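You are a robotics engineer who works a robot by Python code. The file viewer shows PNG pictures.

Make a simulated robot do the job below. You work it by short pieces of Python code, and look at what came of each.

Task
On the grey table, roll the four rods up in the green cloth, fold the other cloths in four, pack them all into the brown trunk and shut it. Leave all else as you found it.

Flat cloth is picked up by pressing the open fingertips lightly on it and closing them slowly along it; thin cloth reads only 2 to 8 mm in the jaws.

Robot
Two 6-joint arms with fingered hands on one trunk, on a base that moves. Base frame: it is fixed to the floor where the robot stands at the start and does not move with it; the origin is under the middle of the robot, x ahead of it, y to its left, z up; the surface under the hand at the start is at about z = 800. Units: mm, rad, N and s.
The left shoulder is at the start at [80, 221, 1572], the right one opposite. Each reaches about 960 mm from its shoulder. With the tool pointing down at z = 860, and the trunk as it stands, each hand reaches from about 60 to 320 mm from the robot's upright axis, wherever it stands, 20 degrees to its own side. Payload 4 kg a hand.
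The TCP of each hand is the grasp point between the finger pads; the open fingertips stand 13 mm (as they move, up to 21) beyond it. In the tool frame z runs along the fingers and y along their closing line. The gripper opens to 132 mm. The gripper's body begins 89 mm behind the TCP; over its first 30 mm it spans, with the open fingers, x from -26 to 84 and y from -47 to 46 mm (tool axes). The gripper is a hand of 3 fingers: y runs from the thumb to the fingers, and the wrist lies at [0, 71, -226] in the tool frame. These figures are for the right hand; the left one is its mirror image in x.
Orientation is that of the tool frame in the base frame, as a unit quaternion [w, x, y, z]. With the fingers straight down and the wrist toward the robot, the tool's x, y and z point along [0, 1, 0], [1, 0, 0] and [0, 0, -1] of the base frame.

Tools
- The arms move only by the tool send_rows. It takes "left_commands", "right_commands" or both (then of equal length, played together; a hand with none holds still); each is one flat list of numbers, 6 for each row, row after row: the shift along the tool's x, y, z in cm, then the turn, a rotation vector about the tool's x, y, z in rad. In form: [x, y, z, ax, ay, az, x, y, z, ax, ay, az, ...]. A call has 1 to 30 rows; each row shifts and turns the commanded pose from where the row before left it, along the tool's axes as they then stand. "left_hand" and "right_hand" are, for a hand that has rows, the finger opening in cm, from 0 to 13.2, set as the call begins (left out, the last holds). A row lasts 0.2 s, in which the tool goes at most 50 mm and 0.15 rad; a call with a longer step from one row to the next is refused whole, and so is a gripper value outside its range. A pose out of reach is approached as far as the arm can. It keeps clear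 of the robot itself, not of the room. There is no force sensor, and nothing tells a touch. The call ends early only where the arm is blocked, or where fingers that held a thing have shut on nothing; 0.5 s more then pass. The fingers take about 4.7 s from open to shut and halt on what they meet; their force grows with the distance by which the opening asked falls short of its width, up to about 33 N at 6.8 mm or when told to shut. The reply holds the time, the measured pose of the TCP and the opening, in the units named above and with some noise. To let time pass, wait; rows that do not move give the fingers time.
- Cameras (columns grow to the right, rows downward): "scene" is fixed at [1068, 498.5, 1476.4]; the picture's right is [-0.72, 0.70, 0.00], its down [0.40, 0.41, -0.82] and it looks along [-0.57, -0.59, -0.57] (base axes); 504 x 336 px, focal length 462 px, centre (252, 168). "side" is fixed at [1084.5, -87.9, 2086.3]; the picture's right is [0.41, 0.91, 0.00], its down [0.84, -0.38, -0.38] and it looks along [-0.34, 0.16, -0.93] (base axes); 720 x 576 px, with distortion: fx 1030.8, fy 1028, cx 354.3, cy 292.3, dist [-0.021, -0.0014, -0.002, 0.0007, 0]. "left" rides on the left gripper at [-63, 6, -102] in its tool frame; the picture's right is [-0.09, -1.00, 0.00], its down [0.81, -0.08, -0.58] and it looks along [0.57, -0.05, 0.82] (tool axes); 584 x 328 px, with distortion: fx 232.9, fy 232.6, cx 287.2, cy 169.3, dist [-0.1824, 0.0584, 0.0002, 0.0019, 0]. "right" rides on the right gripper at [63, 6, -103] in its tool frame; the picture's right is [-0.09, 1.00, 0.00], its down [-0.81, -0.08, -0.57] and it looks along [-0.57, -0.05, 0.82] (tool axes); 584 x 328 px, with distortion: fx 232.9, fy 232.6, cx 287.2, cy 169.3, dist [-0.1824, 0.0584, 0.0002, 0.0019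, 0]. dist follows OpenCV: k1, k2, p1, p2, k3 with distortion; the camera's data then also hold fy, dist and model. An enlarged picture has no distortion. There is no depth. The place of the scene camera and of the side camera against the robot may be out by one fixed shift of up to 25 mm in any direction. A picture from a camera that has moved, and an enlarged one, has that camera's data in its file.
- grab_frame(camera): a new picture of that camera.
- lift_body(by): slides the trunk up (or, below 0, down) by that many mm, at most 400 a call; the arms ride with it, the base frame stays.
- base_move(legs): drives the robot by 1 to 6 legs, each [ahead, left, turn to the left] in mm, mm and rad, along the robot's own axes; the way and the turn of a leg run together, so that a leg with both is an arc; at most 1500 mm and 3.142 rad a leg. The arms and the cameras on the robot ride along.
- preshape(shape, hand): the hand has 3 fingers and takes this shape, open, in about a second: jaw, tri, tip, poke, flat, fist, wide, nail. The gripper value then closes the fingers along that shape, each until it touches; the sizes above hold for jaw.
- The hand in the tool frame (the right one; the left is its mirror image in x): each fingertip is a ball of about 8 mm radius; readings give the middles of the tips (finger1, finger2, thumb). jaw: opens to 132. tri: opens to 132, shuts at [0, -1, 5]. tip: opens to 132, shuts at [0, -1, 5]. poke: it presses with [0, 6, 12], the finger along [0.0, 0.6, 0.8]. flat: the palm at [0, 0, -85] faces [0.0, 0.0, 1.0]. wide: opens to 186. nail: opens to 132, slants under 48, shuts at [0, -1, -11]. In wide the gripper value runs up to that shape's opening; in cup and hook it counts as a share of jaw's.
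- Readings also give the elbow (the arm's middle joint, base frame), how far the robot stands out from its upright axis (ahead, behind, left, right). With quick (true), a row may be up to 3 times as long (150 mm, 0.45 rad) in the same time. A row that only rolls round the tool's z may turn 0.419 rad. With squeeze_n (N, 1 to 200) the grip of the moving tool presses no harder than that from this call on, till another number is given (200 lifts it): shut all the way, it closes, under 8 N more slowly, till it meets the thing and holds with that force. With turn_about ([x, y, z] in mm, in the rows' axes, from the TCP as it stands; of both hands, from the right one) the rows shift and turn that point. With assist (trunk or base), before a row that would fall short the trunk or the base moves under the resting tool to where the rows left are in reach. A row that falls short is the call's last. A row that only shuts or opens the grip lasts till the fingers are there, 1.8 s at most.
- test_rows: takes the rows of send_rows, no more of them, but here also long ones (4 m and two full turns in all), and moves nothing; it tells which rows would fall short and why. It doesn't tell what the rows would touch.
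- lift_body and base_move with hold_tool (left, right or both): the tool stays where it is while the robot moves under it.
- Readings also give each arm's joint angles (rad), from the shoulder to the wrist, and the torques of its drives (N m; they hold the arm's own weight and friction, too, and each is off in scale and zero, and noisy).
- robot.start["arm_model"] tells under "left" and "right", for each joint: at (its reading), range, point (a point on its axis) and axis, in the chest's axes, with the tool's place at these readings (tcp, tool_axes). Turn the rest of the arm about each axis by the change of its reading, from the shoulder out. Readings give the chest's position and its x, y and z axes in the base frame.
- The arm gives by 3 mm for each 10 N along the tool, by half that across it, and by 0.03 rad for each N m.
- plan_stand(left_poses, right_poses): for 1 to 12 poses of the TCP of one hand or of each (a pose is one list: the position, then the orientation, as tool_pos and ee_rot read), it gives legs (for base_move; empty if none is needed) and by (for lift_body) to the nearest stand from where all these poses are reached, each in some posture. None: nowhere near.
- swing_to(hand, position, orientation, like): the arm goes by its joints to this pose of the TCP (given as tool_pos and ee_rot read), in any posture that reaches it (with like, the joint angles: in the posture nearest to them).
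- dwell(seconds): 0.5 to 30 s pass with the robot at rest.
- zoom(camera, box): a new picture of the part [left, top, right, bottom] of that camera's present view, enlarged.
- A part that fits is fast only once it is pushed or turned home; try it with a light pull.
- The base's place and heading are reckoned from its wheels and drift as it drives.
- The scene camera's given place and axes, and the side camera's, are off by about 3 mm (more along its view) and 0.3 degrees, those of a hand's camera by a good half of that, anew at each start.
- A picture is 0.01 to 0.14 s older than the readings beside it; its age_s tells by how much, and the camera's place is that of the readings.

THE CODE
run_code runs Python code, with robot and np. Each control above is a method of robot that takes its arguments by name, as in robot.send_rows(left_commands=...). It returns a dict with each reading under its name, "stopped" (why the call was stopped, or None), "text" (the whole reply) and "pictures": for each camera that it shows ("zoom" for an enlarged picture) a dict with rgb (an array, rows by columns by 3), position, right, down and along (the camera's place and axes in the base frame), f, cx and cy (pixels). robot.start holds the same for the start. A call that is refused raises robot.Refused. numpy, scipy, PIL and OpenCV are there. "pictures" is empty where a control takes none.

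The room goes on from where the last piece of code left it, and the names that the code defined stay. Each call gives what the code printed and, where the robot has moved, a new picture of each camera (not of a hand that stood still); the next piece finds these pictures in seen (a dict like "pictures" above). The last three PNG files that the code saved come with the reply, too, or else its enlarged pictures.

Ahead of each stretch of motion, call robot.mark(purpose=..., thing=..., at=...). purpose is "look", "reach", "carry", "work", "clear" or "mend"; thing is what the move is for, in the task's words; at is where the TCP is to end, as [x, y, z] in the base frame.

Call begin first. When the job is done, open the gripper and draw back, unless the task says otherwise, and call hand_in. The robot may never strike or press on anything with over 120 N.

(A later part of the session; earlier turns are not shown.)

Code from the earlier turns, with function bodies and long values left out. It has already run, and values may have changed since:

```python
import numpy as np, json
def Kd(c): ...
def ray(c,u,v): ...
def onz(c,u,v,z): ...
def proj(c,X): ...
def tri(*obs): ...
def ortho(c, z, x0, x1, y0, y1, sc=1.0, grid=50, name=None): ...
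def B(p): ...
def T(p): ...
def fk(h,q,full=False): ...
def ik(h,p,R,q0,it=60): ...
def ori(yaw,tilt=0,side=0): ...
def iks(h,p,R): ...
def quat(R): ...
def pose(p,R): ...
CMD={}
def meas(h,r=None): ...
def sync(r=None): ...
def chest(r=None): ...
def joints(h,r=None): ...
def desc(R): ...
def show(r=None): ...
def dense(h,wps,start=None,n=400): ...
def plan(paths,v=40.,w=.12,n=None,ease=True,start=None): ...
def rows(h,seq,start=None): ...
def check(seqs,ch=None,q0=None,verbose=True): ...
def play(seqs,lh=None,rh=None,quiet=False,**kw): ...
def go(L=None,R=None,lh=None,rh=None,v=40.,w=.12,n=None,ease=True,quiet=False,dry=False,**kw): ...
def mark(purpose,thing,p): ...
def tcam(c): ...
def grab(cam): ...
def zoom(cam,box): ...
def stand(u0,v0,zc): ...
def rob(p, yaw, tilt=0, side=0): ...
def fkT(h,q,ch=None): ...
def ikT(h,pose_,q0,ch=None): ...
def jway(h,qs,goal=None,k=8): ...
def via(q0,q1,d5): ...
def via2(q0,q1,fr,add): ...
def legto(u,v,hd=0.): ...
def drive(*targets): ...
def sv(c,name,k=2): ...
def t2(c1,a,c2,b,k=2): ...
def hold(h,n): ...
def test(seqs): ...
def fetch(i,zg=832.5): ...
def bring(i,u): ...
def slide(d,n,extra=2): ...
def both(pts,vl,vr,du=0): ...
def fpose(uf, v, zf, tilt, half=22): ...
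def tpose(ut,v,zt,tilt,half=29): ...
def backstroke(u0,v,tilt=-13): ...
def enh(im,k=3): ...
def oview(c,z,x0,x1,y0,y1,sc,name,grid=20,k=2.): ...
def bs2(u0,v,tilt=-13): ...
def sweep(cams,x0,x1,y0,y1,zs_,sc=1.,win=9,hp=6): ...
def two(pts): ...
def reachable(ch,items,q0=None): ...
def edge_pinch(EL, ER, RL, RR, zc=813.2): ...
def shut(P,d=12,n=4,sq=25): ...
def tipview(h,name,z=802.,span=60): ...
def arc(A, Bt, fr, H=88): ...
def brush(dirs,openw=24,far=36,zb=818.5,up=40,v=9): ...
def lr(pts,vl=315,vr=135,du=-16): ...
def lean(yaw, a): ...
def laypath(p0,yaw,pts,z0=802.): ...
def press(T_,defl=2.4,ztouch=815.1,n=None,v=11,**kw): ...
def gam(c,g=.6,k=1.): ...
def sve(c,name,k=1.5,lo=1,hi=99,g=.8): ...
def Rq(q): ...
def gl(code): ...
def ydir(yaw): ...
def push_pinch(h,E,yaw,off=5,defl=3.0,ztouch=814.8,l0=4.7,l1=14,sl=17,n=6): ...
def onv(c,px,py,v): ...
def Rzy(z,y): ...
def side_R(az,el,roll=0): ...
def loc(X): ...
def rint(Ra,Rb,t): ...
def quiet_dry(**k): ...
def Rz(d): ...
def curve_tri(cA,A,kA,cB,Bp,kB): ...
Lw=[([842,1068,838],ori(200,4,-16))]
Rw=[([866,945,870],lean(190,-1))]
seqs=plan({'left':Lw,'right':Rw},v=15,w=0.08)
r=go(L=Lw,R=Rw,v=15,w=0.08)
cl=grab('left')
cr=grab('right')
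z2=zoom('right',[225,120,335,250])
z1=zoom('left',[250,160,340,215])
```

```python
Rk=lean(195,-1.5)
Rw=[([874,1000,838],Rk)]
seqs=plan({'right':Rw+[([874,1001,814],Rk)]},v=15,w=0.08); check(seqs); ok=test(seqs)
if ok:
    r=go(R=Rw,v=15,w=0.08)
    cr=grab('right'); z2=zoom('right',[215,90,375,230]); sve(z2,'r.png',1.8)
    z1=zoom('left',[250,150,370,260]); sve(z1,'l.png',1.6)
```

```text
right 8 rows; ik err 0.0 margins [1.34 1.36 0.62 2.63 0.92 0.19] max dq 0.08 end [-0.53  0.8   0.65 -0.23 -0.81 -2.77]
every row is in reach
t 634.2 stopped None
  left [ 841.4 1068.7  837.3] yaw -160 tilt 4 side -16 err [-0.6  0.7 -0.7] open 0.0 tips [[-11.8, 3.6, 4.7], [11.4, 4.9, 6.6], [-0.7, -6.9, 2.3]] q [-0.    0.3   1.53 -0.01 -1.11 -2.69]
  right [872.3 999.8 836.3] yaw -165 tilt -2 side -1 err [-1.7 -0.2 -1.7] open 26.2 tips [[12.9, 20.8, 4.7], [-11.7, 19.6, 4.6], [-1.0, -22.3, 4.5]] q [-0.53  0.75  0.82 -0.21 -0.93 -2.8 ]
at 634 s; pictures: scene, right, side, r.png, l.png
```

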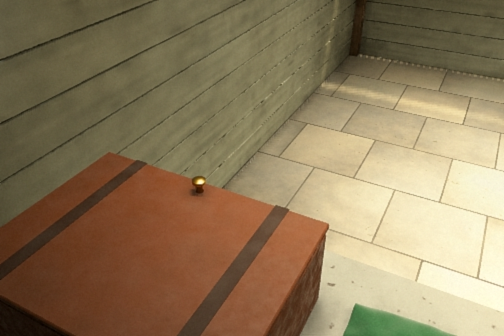

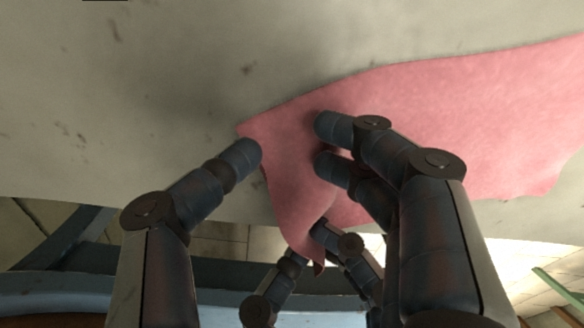

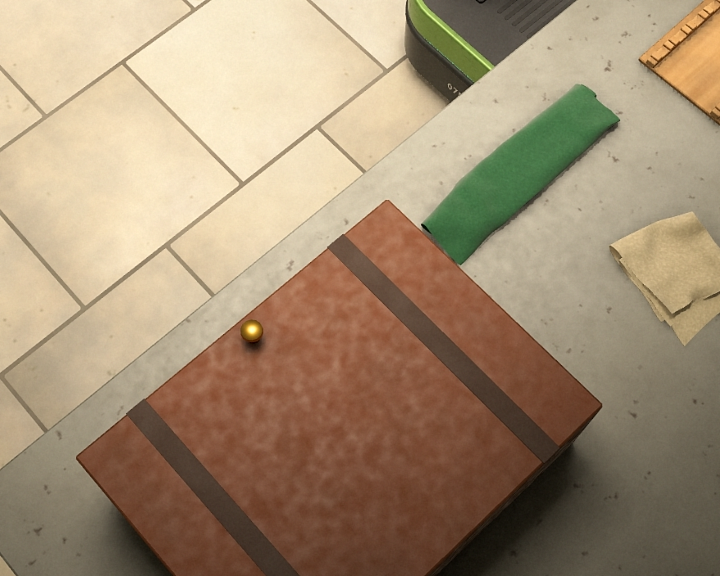

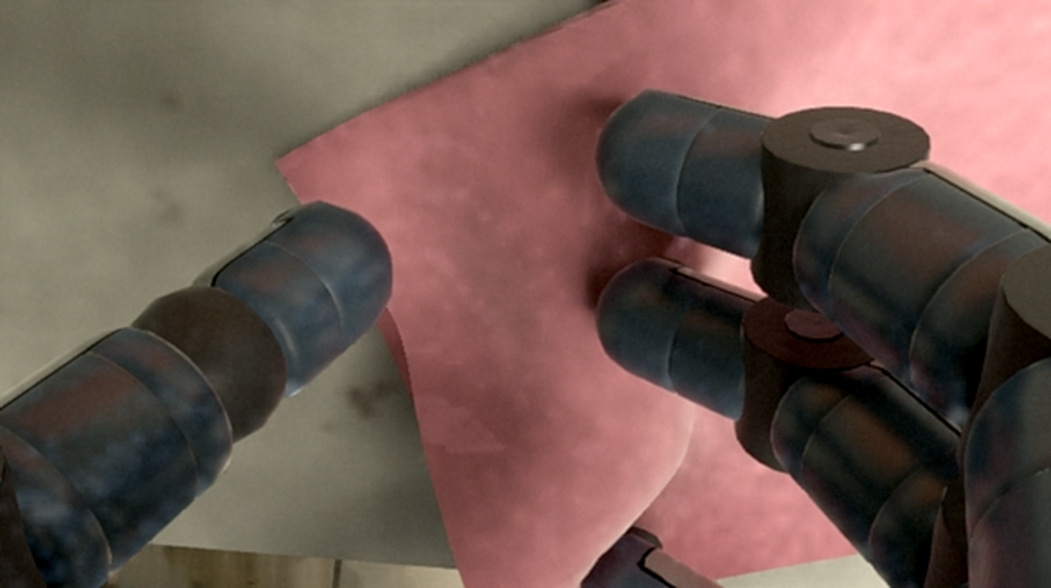

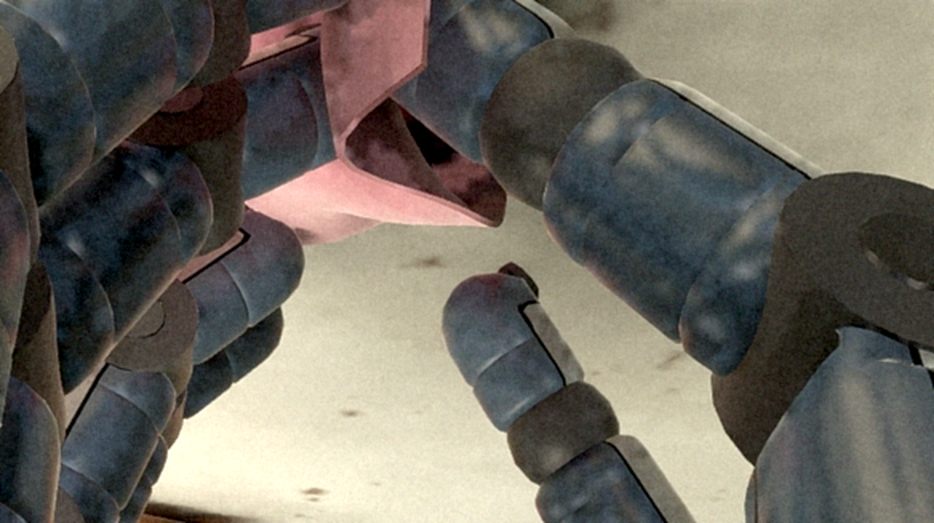

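```python
E=onz(z2,276/1.8,160/1.8,804); print(E.round(1),onz(z2,298/1.8,202/1.8,804).round(1),onz(z2,390/1.8,335/1.8,803).round(1),onz(z2,450/1.8,75/1.8,805).round(1))
th=E[:2]+11*np.array([np.cos(np.radians(124)),np.sin(np.radians(124))])-2.5*np.array([np.cos(np.radians(33)),np.sin(np.radians(33))])
d=np.array([np.cos(np.radians(195)),np.sin(np.radians(195))]); tc=th+22.3*d; print(th,tc)
Rk=lean(195,-0.7)
r=press({'right':(tc[0],tc[1],Rk)},defl=2.4,ztouch=815.8)
show()
z2=zoom('right',[215,90,375,230]); sve(z2,'r.png',1.8)
```

```text
[ 903.6 1002.1  804. ] [ 899.9 1008.8  804. ] [ 882.8 1033.   803. ] [879.1 984.4 805. ]
[ 895.37266782 1009.89994152] [ 873.8325219  1004.12827681]
right free [-1.5 -0.2 -1.5] cmd z 814.9 meas [ 874.2 1003.8  815.3] give 1.9
t 635.4 stopped None
  left [ 841.3 1068.6  837.4] yaw -160 tilt 4 side -16 err [-0.7  0.6 -0.6] open 0.0 tips [[-11.8, 3.6, 4.7], [11.4, 4.9, 6.6], [-0.7, -6.9, 2.3]] q [-0.    0.3   1.53 -0.01 -1.11 -2.69]
  right [ 874.2 1003.8  815.3] yaw -165 tilt -1 side -0 err [-1.2 -0.6  0.4] open 26.2 tips [[12.9, 20.8, 4.7], [-11.7, 19.6, 4.6], [-1.0, -22.3, 4.5]] q [-0.54  0.77  0.72 -0.24 -0.84 -2.76]
at 636 s; pictures: scene, right, side, r.png
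```

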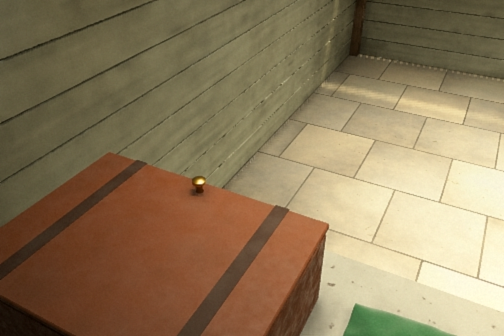

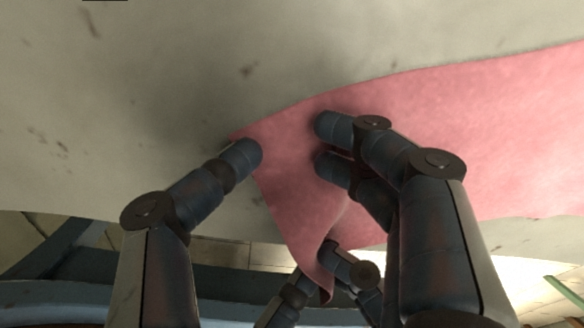

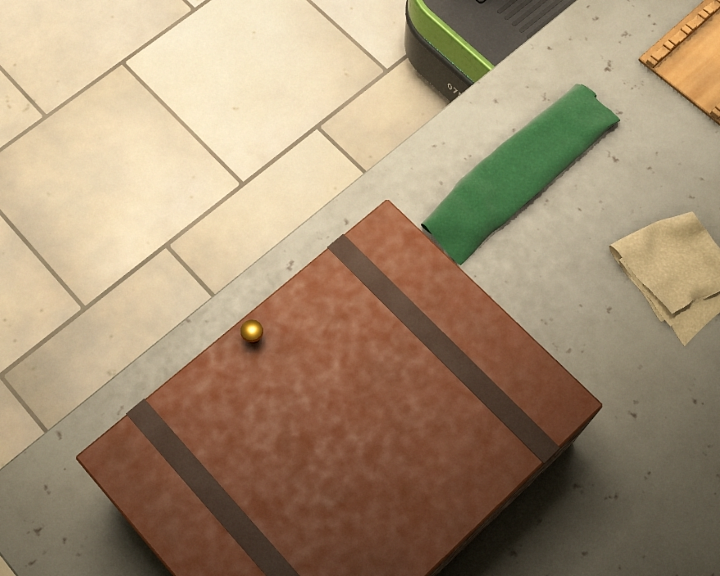

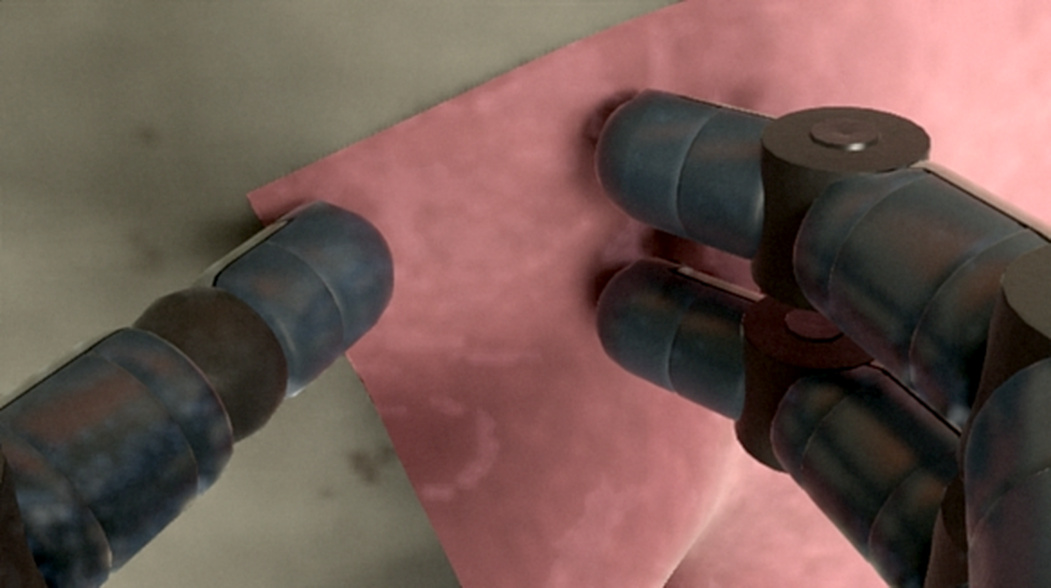

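```python
r=play(slide({'right':np.array([d[0]*12,d[1]*12,-0.4])},4,2),rh=0,squeeze_n=30,quiet=True)
mark('work','pink cloth, second fold',[835,1020,865])
Lw=[([822,1061,862],ori(200,4,-12))]; Rw=[([846,981,862],ori(192,2,6))]
go(L=Lw,R=Rw,v=15,dry=True)
r=go(L=Lw,R=Rw,v=15)
cl=grab('left'); sve(cl,'l.png',2)
cr=grab('right'); sve(cr,'r.png',2)
z2=zoom('right',[215,90,375,230]); sve(z2,'r2.png',1.8)
```

```text
left 6 rows; ik err 0.0 margins [1.82 1.43 0.93 2.76 0.81 0.32] max dq 0.03 end [-0.05  0.28  1.64 -0.1  -1.2  -2.66]
right 6 rows; ik err 0.0 margins [1.33 1.45 0.78 2.64 0.99 0.22] max dq 0.11 end [-0.51  0.56  1.2  -0.16 -1.02 -2.78]
t 639.7 stopped None
  left [ 822.  1061.6  861.5] yaw -160 tilt 4 side -12 err [-0.   0.6 -0.5] open 0.0 tips [[-11.8, 3.6, 4.7], [11.4, 4.9, 6.6], [-0.7, -6.9, 2.3]] q [-0.05  0.26  1.66 -0.1  -1.21 -2.66]
  right [844.6 980.5 861.2] yaw -168 tilt 2 side 6 err [-1.4 -0.5 -0.8] open 0.0 tips [[12.7, 2.0, 4.3], [-11.8, -0.4, 4.3], [0.0, -5.4, 2.2]] q [-0.51  0.54  1.24 -0.16 -1.03 -2.78]
at 640 s; pictures: scene, right, left, side, l.png, r.png, r2.png
```

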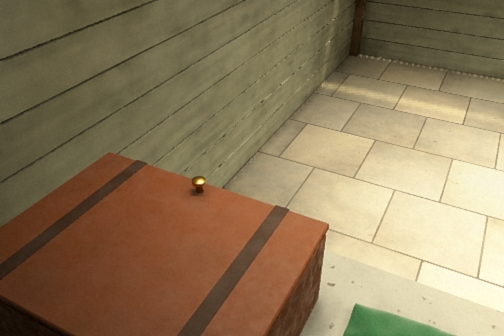

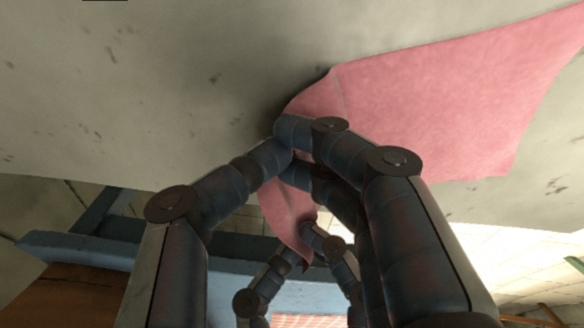

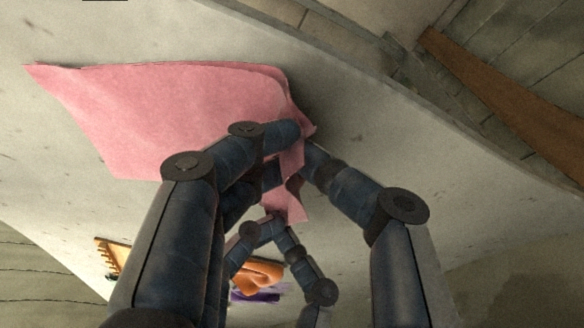

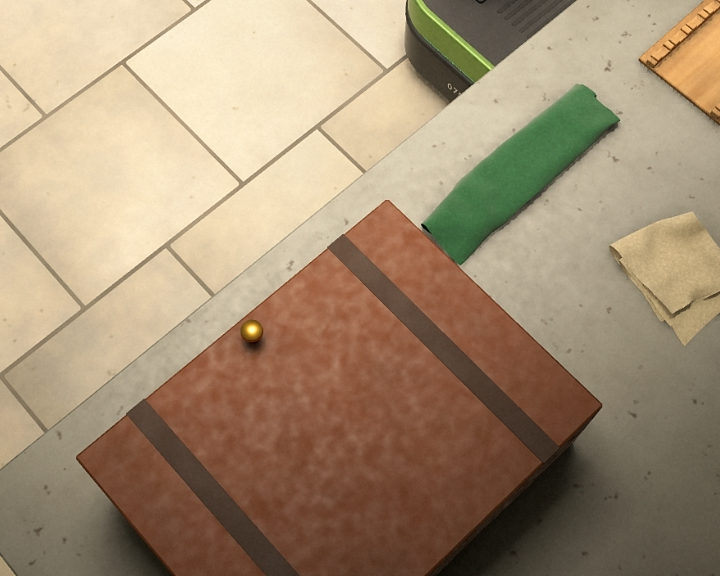

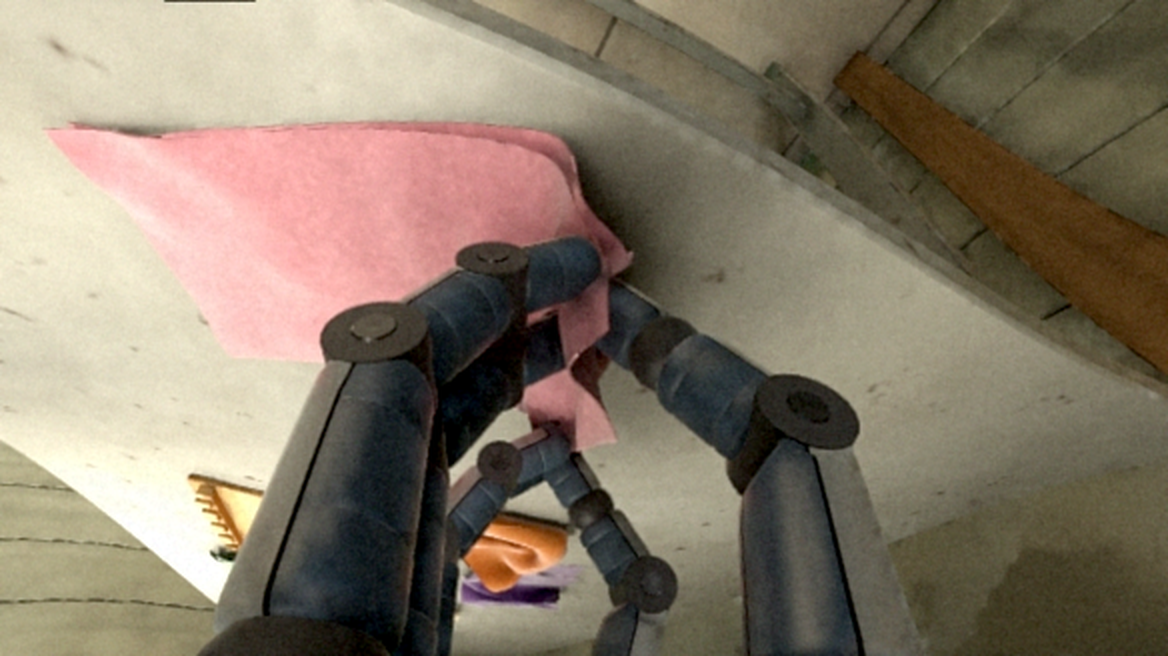

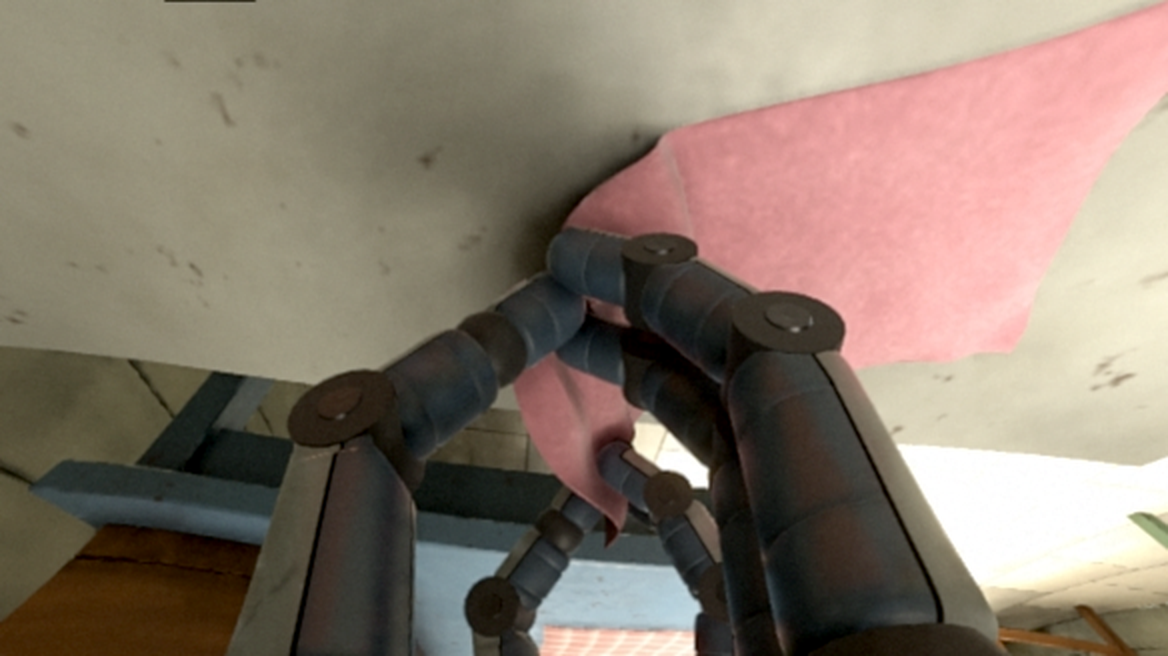

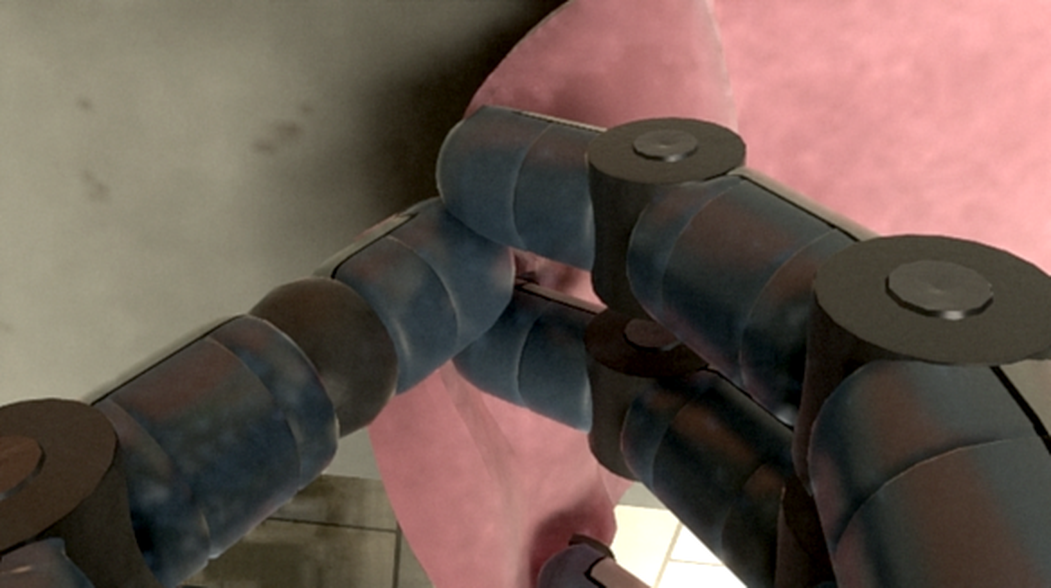

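```python
z1=zoom('left',[240,165,330,245]); sve(z1,'l.png',1.8)
for z in (803,815,830,845): print(z,onz(cl,615/2,441/2,z).round(0))
p,R=meas('right'); print(proj(cl,p+R@np.array([0,0,13])))
for n_,q in [('tube',(665,135)),('tube',(600,185)),('tube',(565,222)),('A',(1020,348))]: print(n_,onz(cr,q[0]/2,q[1]/2,803).round(0),onz(cr,q[0]/2,q[1]/2,815).round(0))
for n_,q in [('F',(228,356)),('A',(48,130))]: print(n_,onz(cl,q[0]/2,q[1]/2,803).round(0))
```

```text
803 [913. 921. 803.]
815 [903. 939. 815.]
830 [890. 962. 830.]
845 [877. 984. 845.]
[[272.2480565  216.18862265]]
tube [820. 948. 803.] [823. 945. 815.]
tube [839. 969. 803.] [839. 964. 815.]
tube [849. 984. 803.] [849. 978. 815.]
A [ 628. 1012.  803.] [ 645. 1004.  815.]
F [685. 893. 803.]
A [ 639. 1008.  803.]
at 640 s; pictures: l.png
```

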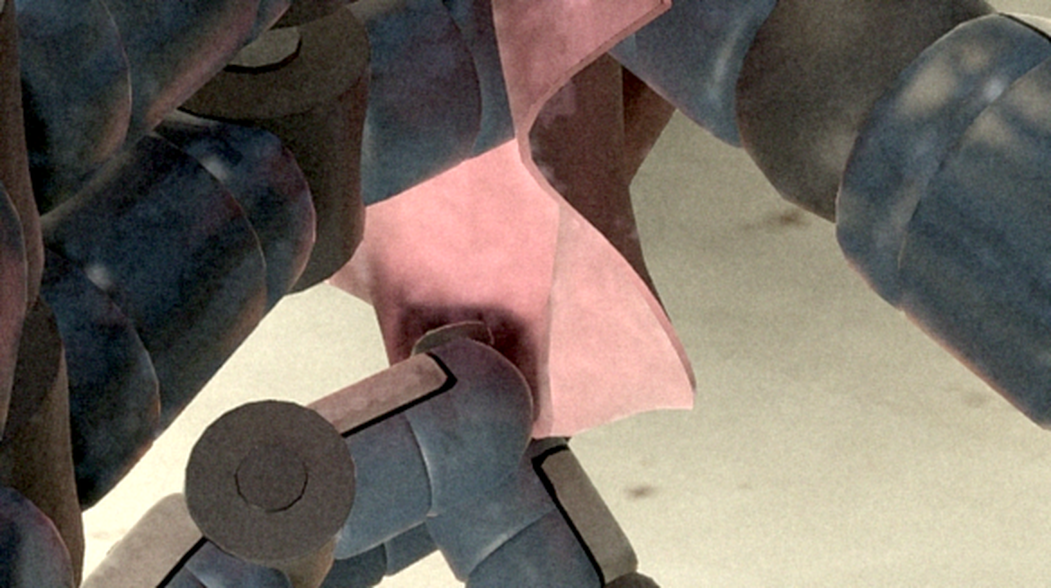

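```python
F=np.array([685,893.]); A=np.array([634,1010.]); a=np.array([np.cos(np.radians(23)),np.sin(np.radians(23))]); b=np.array([-a[1],a[0]])
def sb(p): q=np.array(p[:2])-F; return (q@a).round(1),(q@b).round(1)
print(sb(CMD['left'][0]),sb(CMD['right'][0]),sb(A))
def P_(s,t,z): q=F+s*a+t*b; return [q[0],q[1],z]
def Rl_(yaw,ln,sd): 
    return Rz(yaw-180)@ori(180,ln,sd)
prof=[(150,880,3),(115,886,6),(75,868,10),(48,845,12)]
Lw=[(P_(s+3,103,z),Rl_(202,ln,-12)) for s,z,ln in prof]
Rw=[(P_(s,13,z),Rl_(190,ln,6)) for s,z,ln in prof]
seqs=plan({'left':Lw+[(P_(27,103,824),Rl_(202,14,-12))],'right':Rw+[(P_(26,11,822),Rl_(190,12,6))]},v=16,w=0.08); check(seqs); print(test(seqs))
```

```text
(np.float64(191.8), np.float64(101.1)) (np.float64(182.6), np.float64(18.1)) (np.float64(-1.2), np.float64(127.6))
left 14 rows; ik err 0.0 margins [1.48 0.92 0.52 2.29 0.76 0.35] max dq 0.07 end [-0.39 -0.23  2.03 -0.58 -1.02 -2.18]
right 14 rows; ik err 0.0 margins [1.3  1.17 0.77 2.57 0.85 0.23] max dq 0.09 end [-0.56  0.02  1.8  -0.29 -0.95 -2.65]
every row is in reach
True
at 640 s; pictures: scene, side
```

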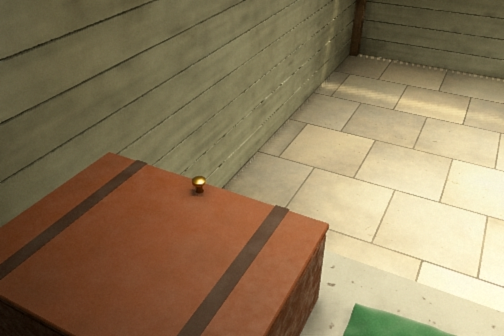

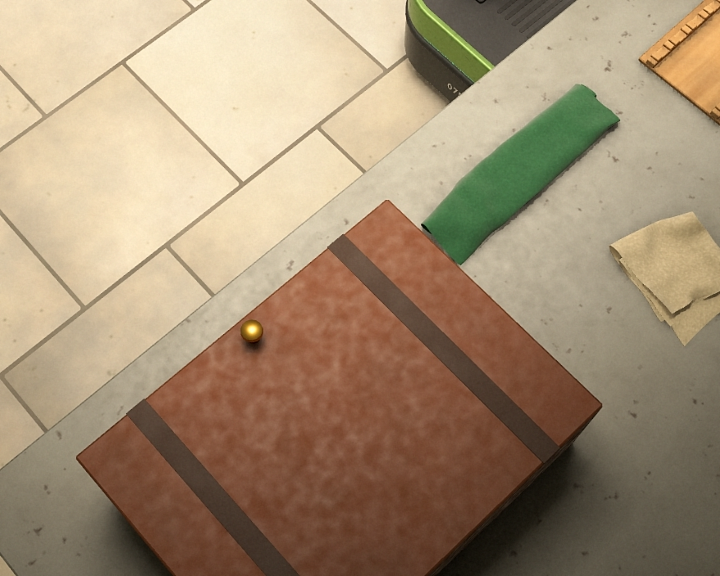

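```python
mark('work','pink cloth, second fold',P_(27,57,823))
r=go(L=Lw,R=Rw,v=16,w=0.08)
cl=grab('left'); sve(cl,'l.png',2)
cr=grab('right'); sve(cr,'r.png',2)
```

```text
t 642.8 stopped None
  left [ 692.  1006.3  845.5] yaw -157 tilt 15 side -7 err [ 0.3 -1.4  0.5] open 0.0 tips [[-11.9, 3.7, 4.2], [11.4, 4.9, 6.6], [-0.7, -6.9, 2.3]] q [-0.32 -0.16  2.05 -0.47 -1.08 -2.31]
  right [721.3 923.5 845.1] yaw -170 tilt 11 side 8 err [-2.8 -0.2  0.1] open 0.0 tips [[12.7, 2.0, 4.3], [-11.9, 1.5, 4.3], [0.0, -5.4, 2.2]] q [-0.57  0.08  1.81 -0.28 -1.01 -2.68]
at 643 s; pictures: scene, right, left, side, l.png, r.png
```

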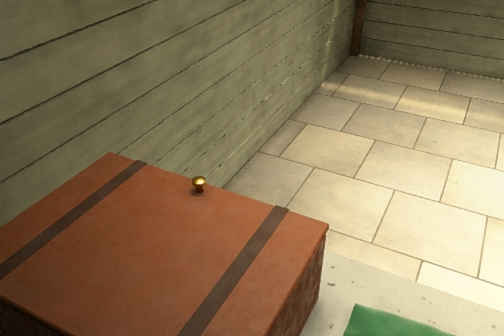

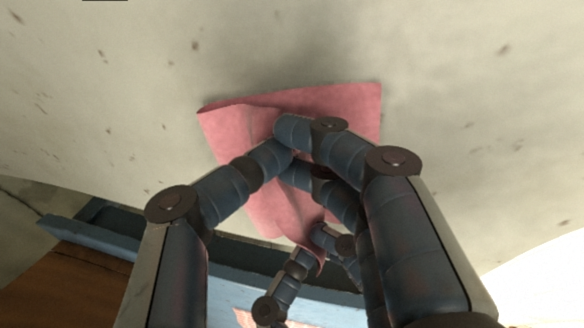

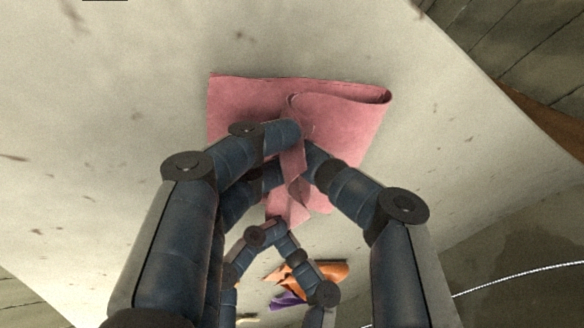

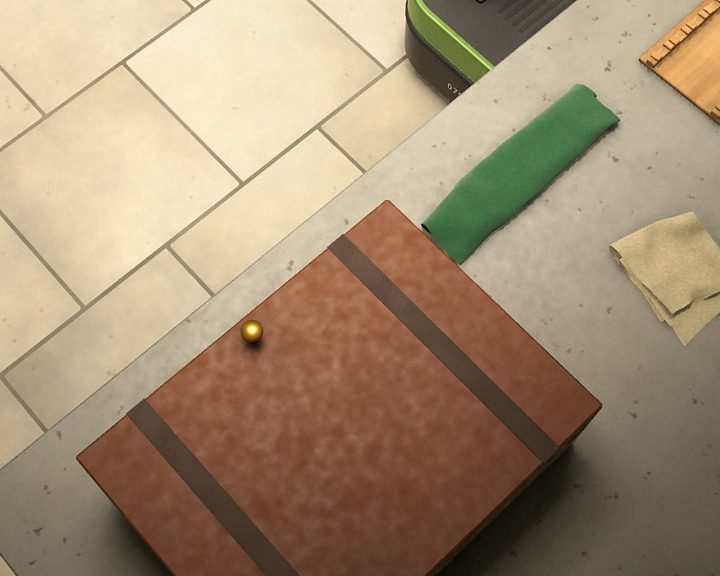

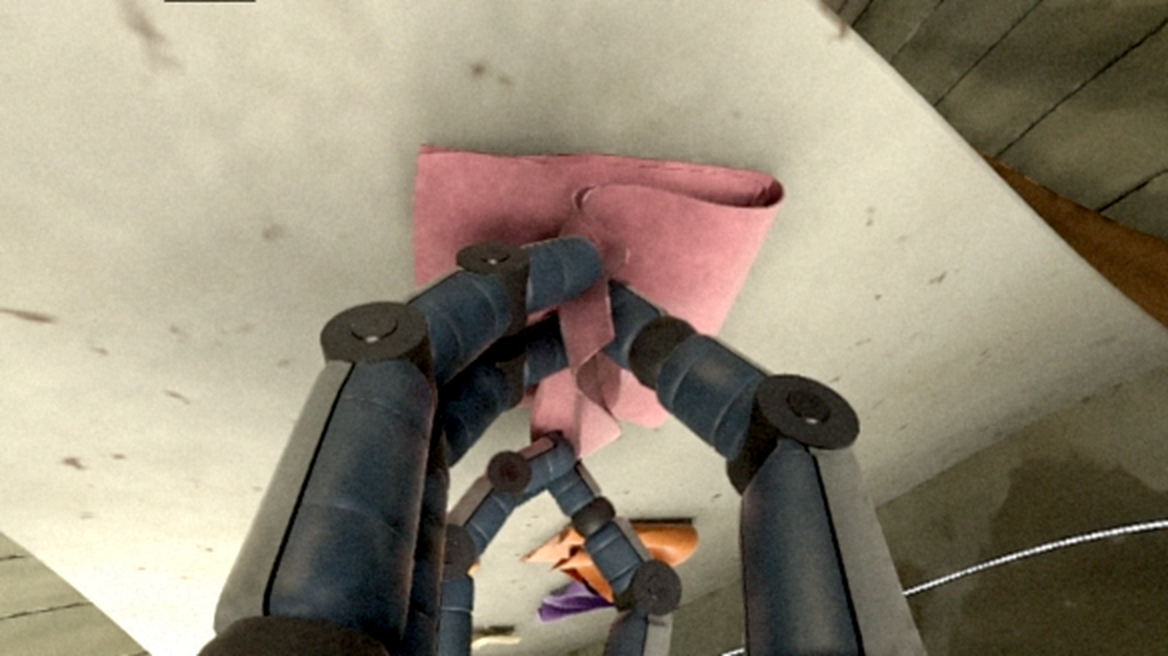

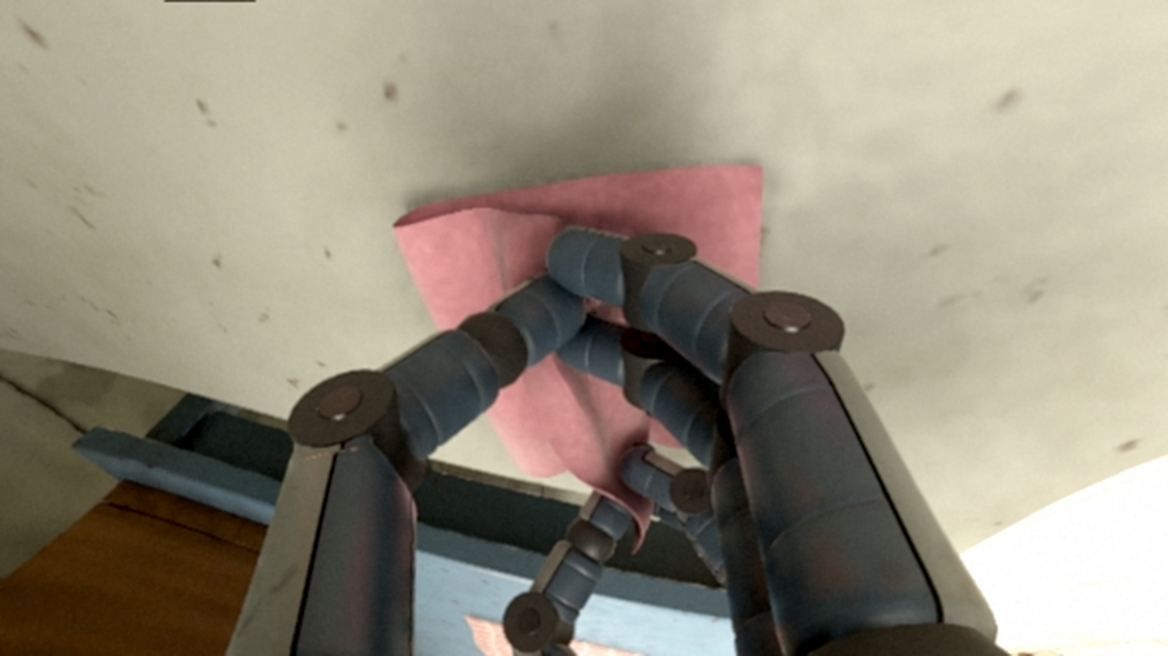

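```python
for n_,q in [('A',(419,153)),('D',(422,145)),('fold',(782,195)),('hem',(600,153))]:
    X=onz(cl,q[0]/2,q[1]/2,803 if n_!='fold' else 808); print(n_,X.round(0),sb(X))
for n_,q in [('F',(762,166)),('fold',(393,227)),('tube',(590,177)),('edge',(759,285))]:
    X=onz(cr,q[0]/2,q[1]/2,803 if n_!='fold' else 807); print(n_,X.round(0),sb(X))
z1=zoom('left',[255,80,345,240]); sve(z1,'l.png',1.8)
```

```text
A [ 647. 1014.  803.] (np.float64(12.0), np.float64(126.7))
D [ 647. 1017.  803.] (np.float64(13.1), np.float64(129.1))
fold [ 758. 1049.  808.] (np.float64(127.9), np.float64(115.3))
hem [ 694. 1034.  803.] (np.float64(63.7), np.float64(125.8))
F [676. 892. 803.] (np.float64(-8.3), np.float64(2.4))
fold [794. 931. 807.] (np.float64(114.8), np.float64(-7.7))
tube [725. 904. 803.] (np.float64(41.4), np.float64(-5.3))
edge [665. 932. 803.] (np.float64(-3.5), np.float64(43.6))
at 643 s; pictures: l.png
```

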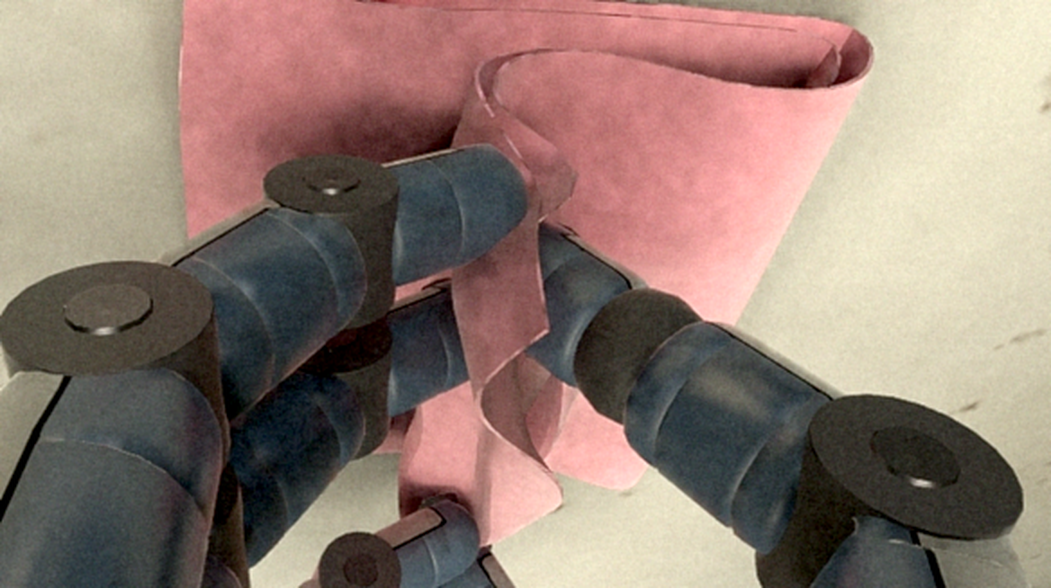

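```python
a2=np.array([np.cos(np.radians(16)),np.sin(np.radians(16)),0])
pL=np.array([676,1001,825.]); pR=np.array([697,908,823.])
RL=Rl_(197,10,-10); RR=Rl_(190,8,4); RL0=Rl_(197,0,-9); RR0=Rl_(190,0,3)
r=go(L=[(pL,RL)],R=[(pR,RR)],v=10,quiet=True)
z1=zoom('left',[200,60,400,240]); sve(z1,'l0.png',1.5)
mark('clear','pink cloth',pL-45*a2+[0,0,70])
r=go(L=[(pL-10*a2+[0,0,-2],RL0)],R=[(pR-10*a2+[0,0,-2],RR0)],n=4,ease=False,lh=24,rh=24,quiet=True)
r=go(L=[(pL-44*a2+[0,0,-2],RL0),(pL-50*a2+[0,8,25],RL0),([640,1045,900],ori(192,0,-4))],
     R=[(pR-44*a2+[0,0,-2],RR0),(pR-50*a2+[0,-8,25],RR0),([680,850,900],ori(178,0,0))],v=15)
cl=grab('left'); sve(cl,'l.png',2)
cr=grab('right'); sve(cr,'r.png',2)
```

```text
t 650.5 stopped None
  left [ 639.8 1045.1  899.6] yaw -168 tilt -0 side -4 err [-0.2  0.1 -0.4] open 25.0 tips [[-11.7, 19.7, 5.5], [11.7, 20.2, 5.0], [0.1, -20.7, 4.0]] q [-0.2  -0.11  2.24 -0.21 -1.48 -2.76]
  right [679.1 849.1 899.1] yaw 178 tilt -0 side -0 err [-0.9 -0.9 -0.9] open 25.0 tips [[11.6, 21.2, 4.7], [-12.1, 19.8, 5.0], [0.4, -20.9, 5.2]] q [-0.51  0.1   2.01 -0.34 -1.49 -2.68]
at 651 s; pictures: scene, right, left, side, l0.png, l.png, r.png
```

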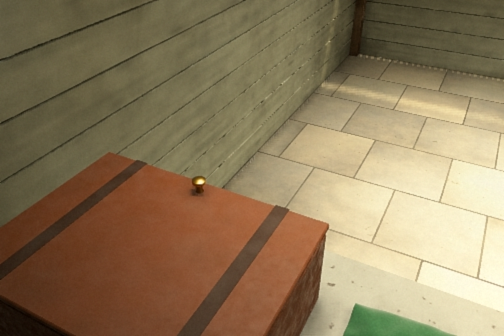

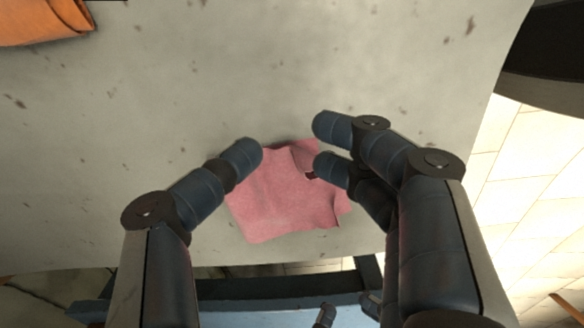

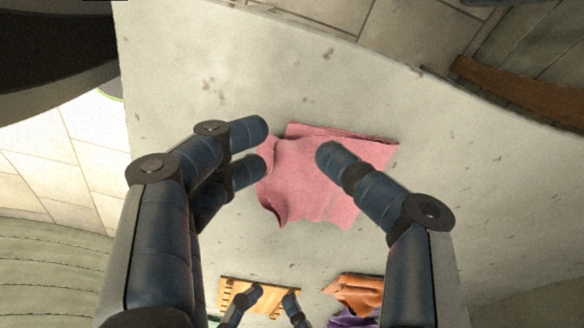

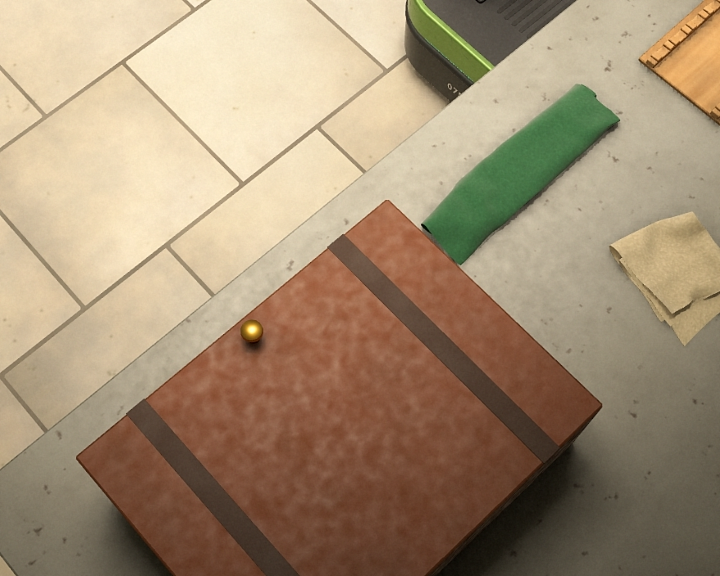

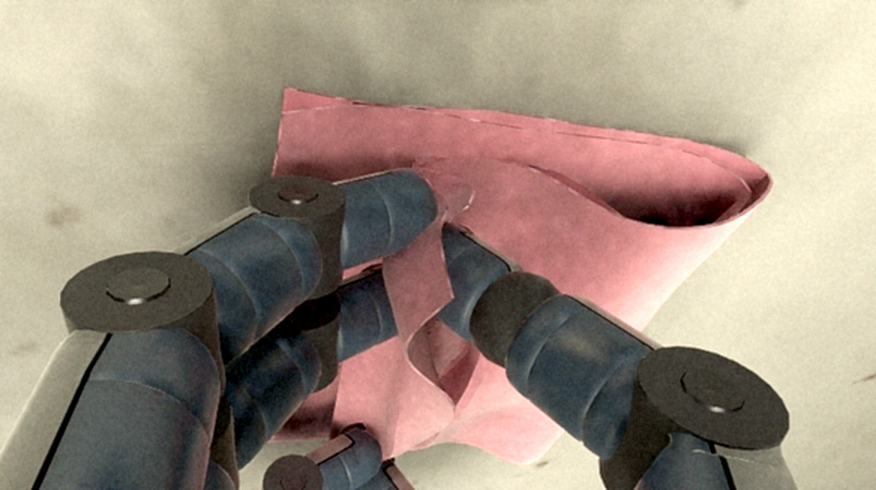

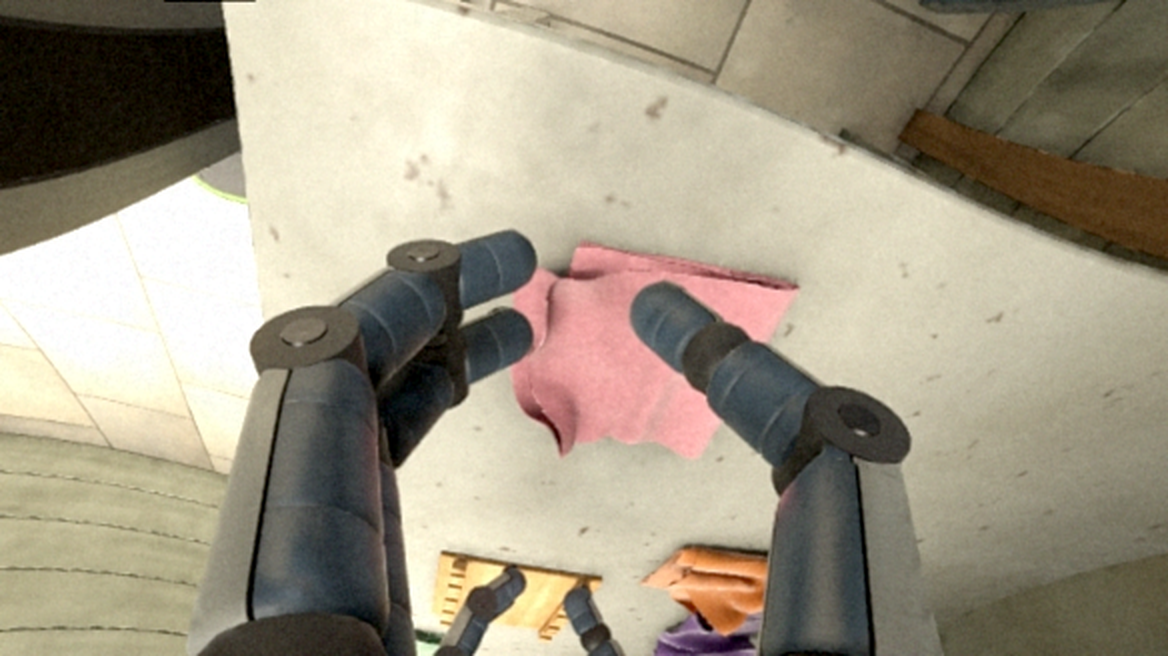

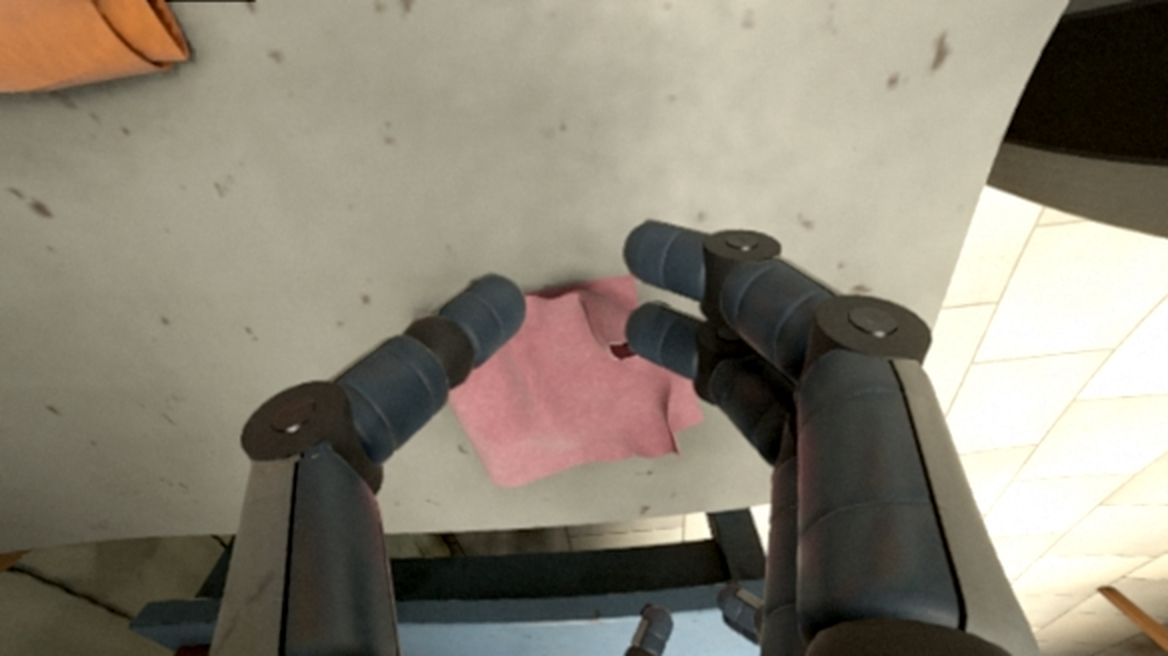

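```python
z1=zoom('left',[240,105,410,245]); sve(z1,'l.png',2)
z2=zoom('right',[215,125,365,255]); sve(z2,'r.png',2)
oview(cl,804,590,820,860,1080,4,'ol.png')
```

```text
at 651 s; pictures: l.png, r.png, ol.png
```

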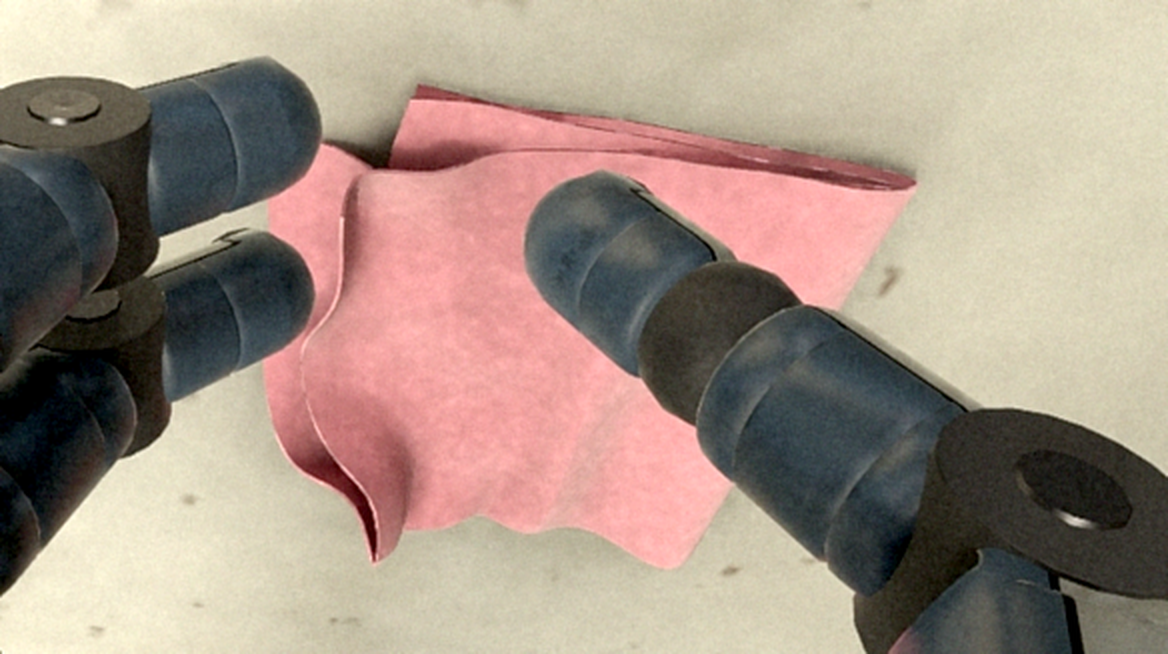

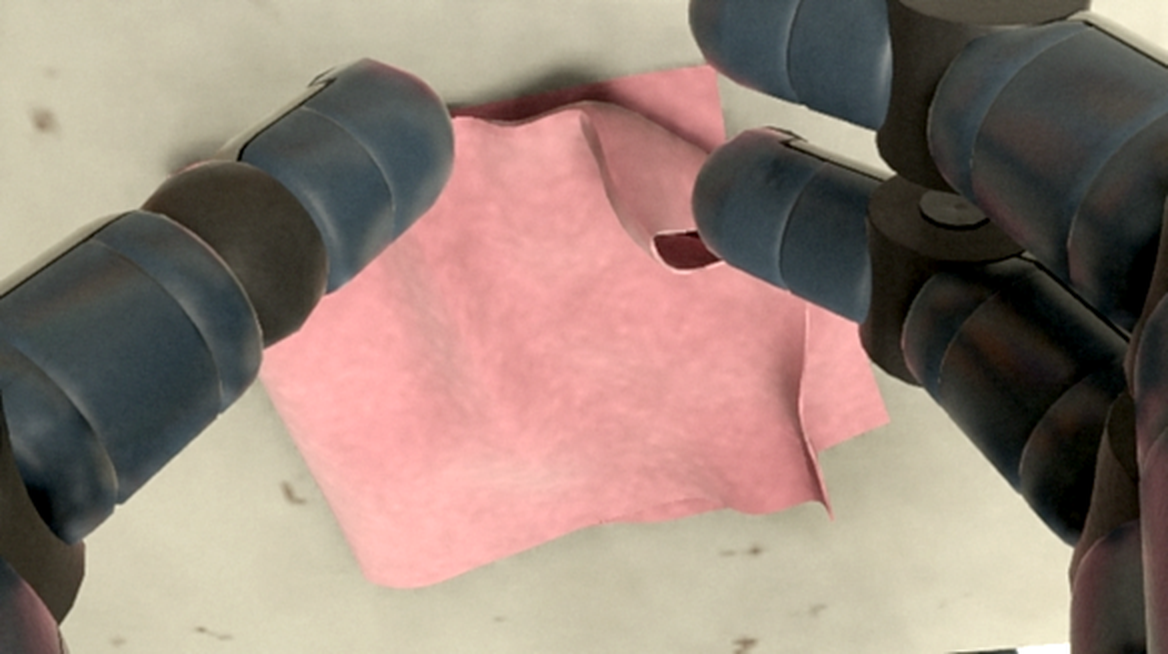

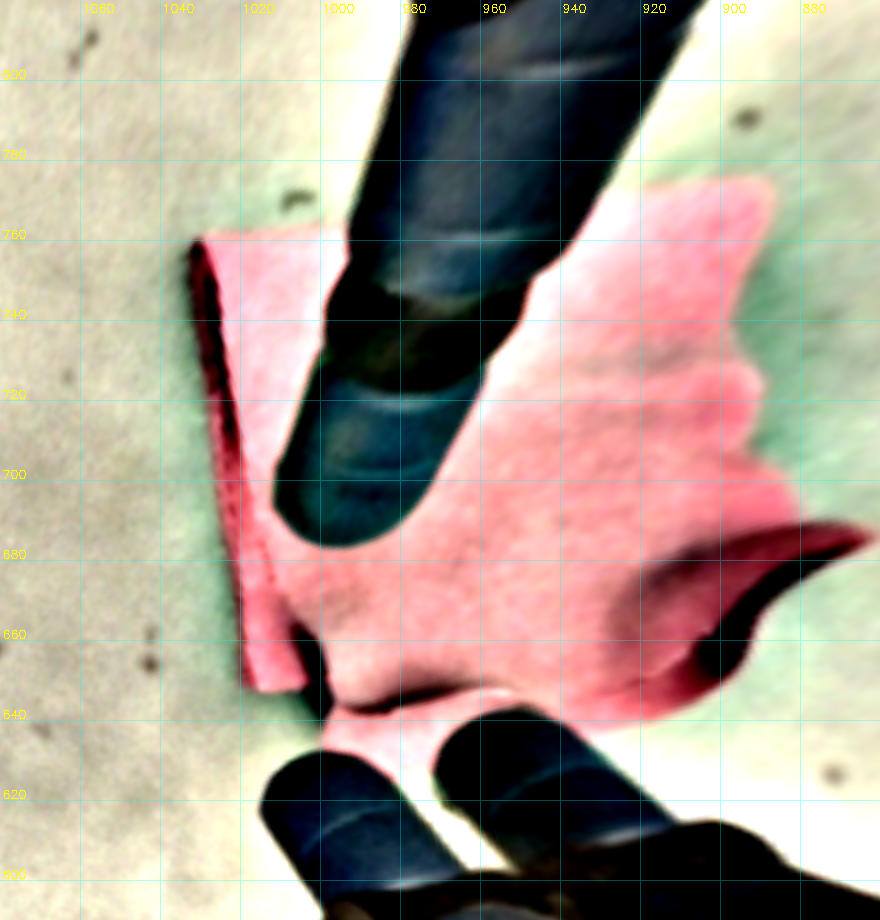

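```python
print('E',tri((z1,375/2,560/2),(z2,672/2,265/2)))
print('B',tri((z1,343/2,217/2),(z2,831/2,519/2)))
print('C',onz(z2,888/2,422/2,803).round(0),'F',onz(z2,713/2,66/2,802).round(0),'A',onz(z1,417/2,86/2,802).round(0),'kink',onz(z2,583/2,112/2,812).round(0))
```

```text
E (array([670.4, 909.8, 841.1]), [3.2, 3.2])
B (array([638.1, 997.4, 827.7]), [2.0, 2.0])
C [618. 993. 803.] F [655. 891. 802.] A [ 649. 1017.  802.] kink [681. 892. 812.]
at 651 s; pictures: none, as the robot has not moved
```

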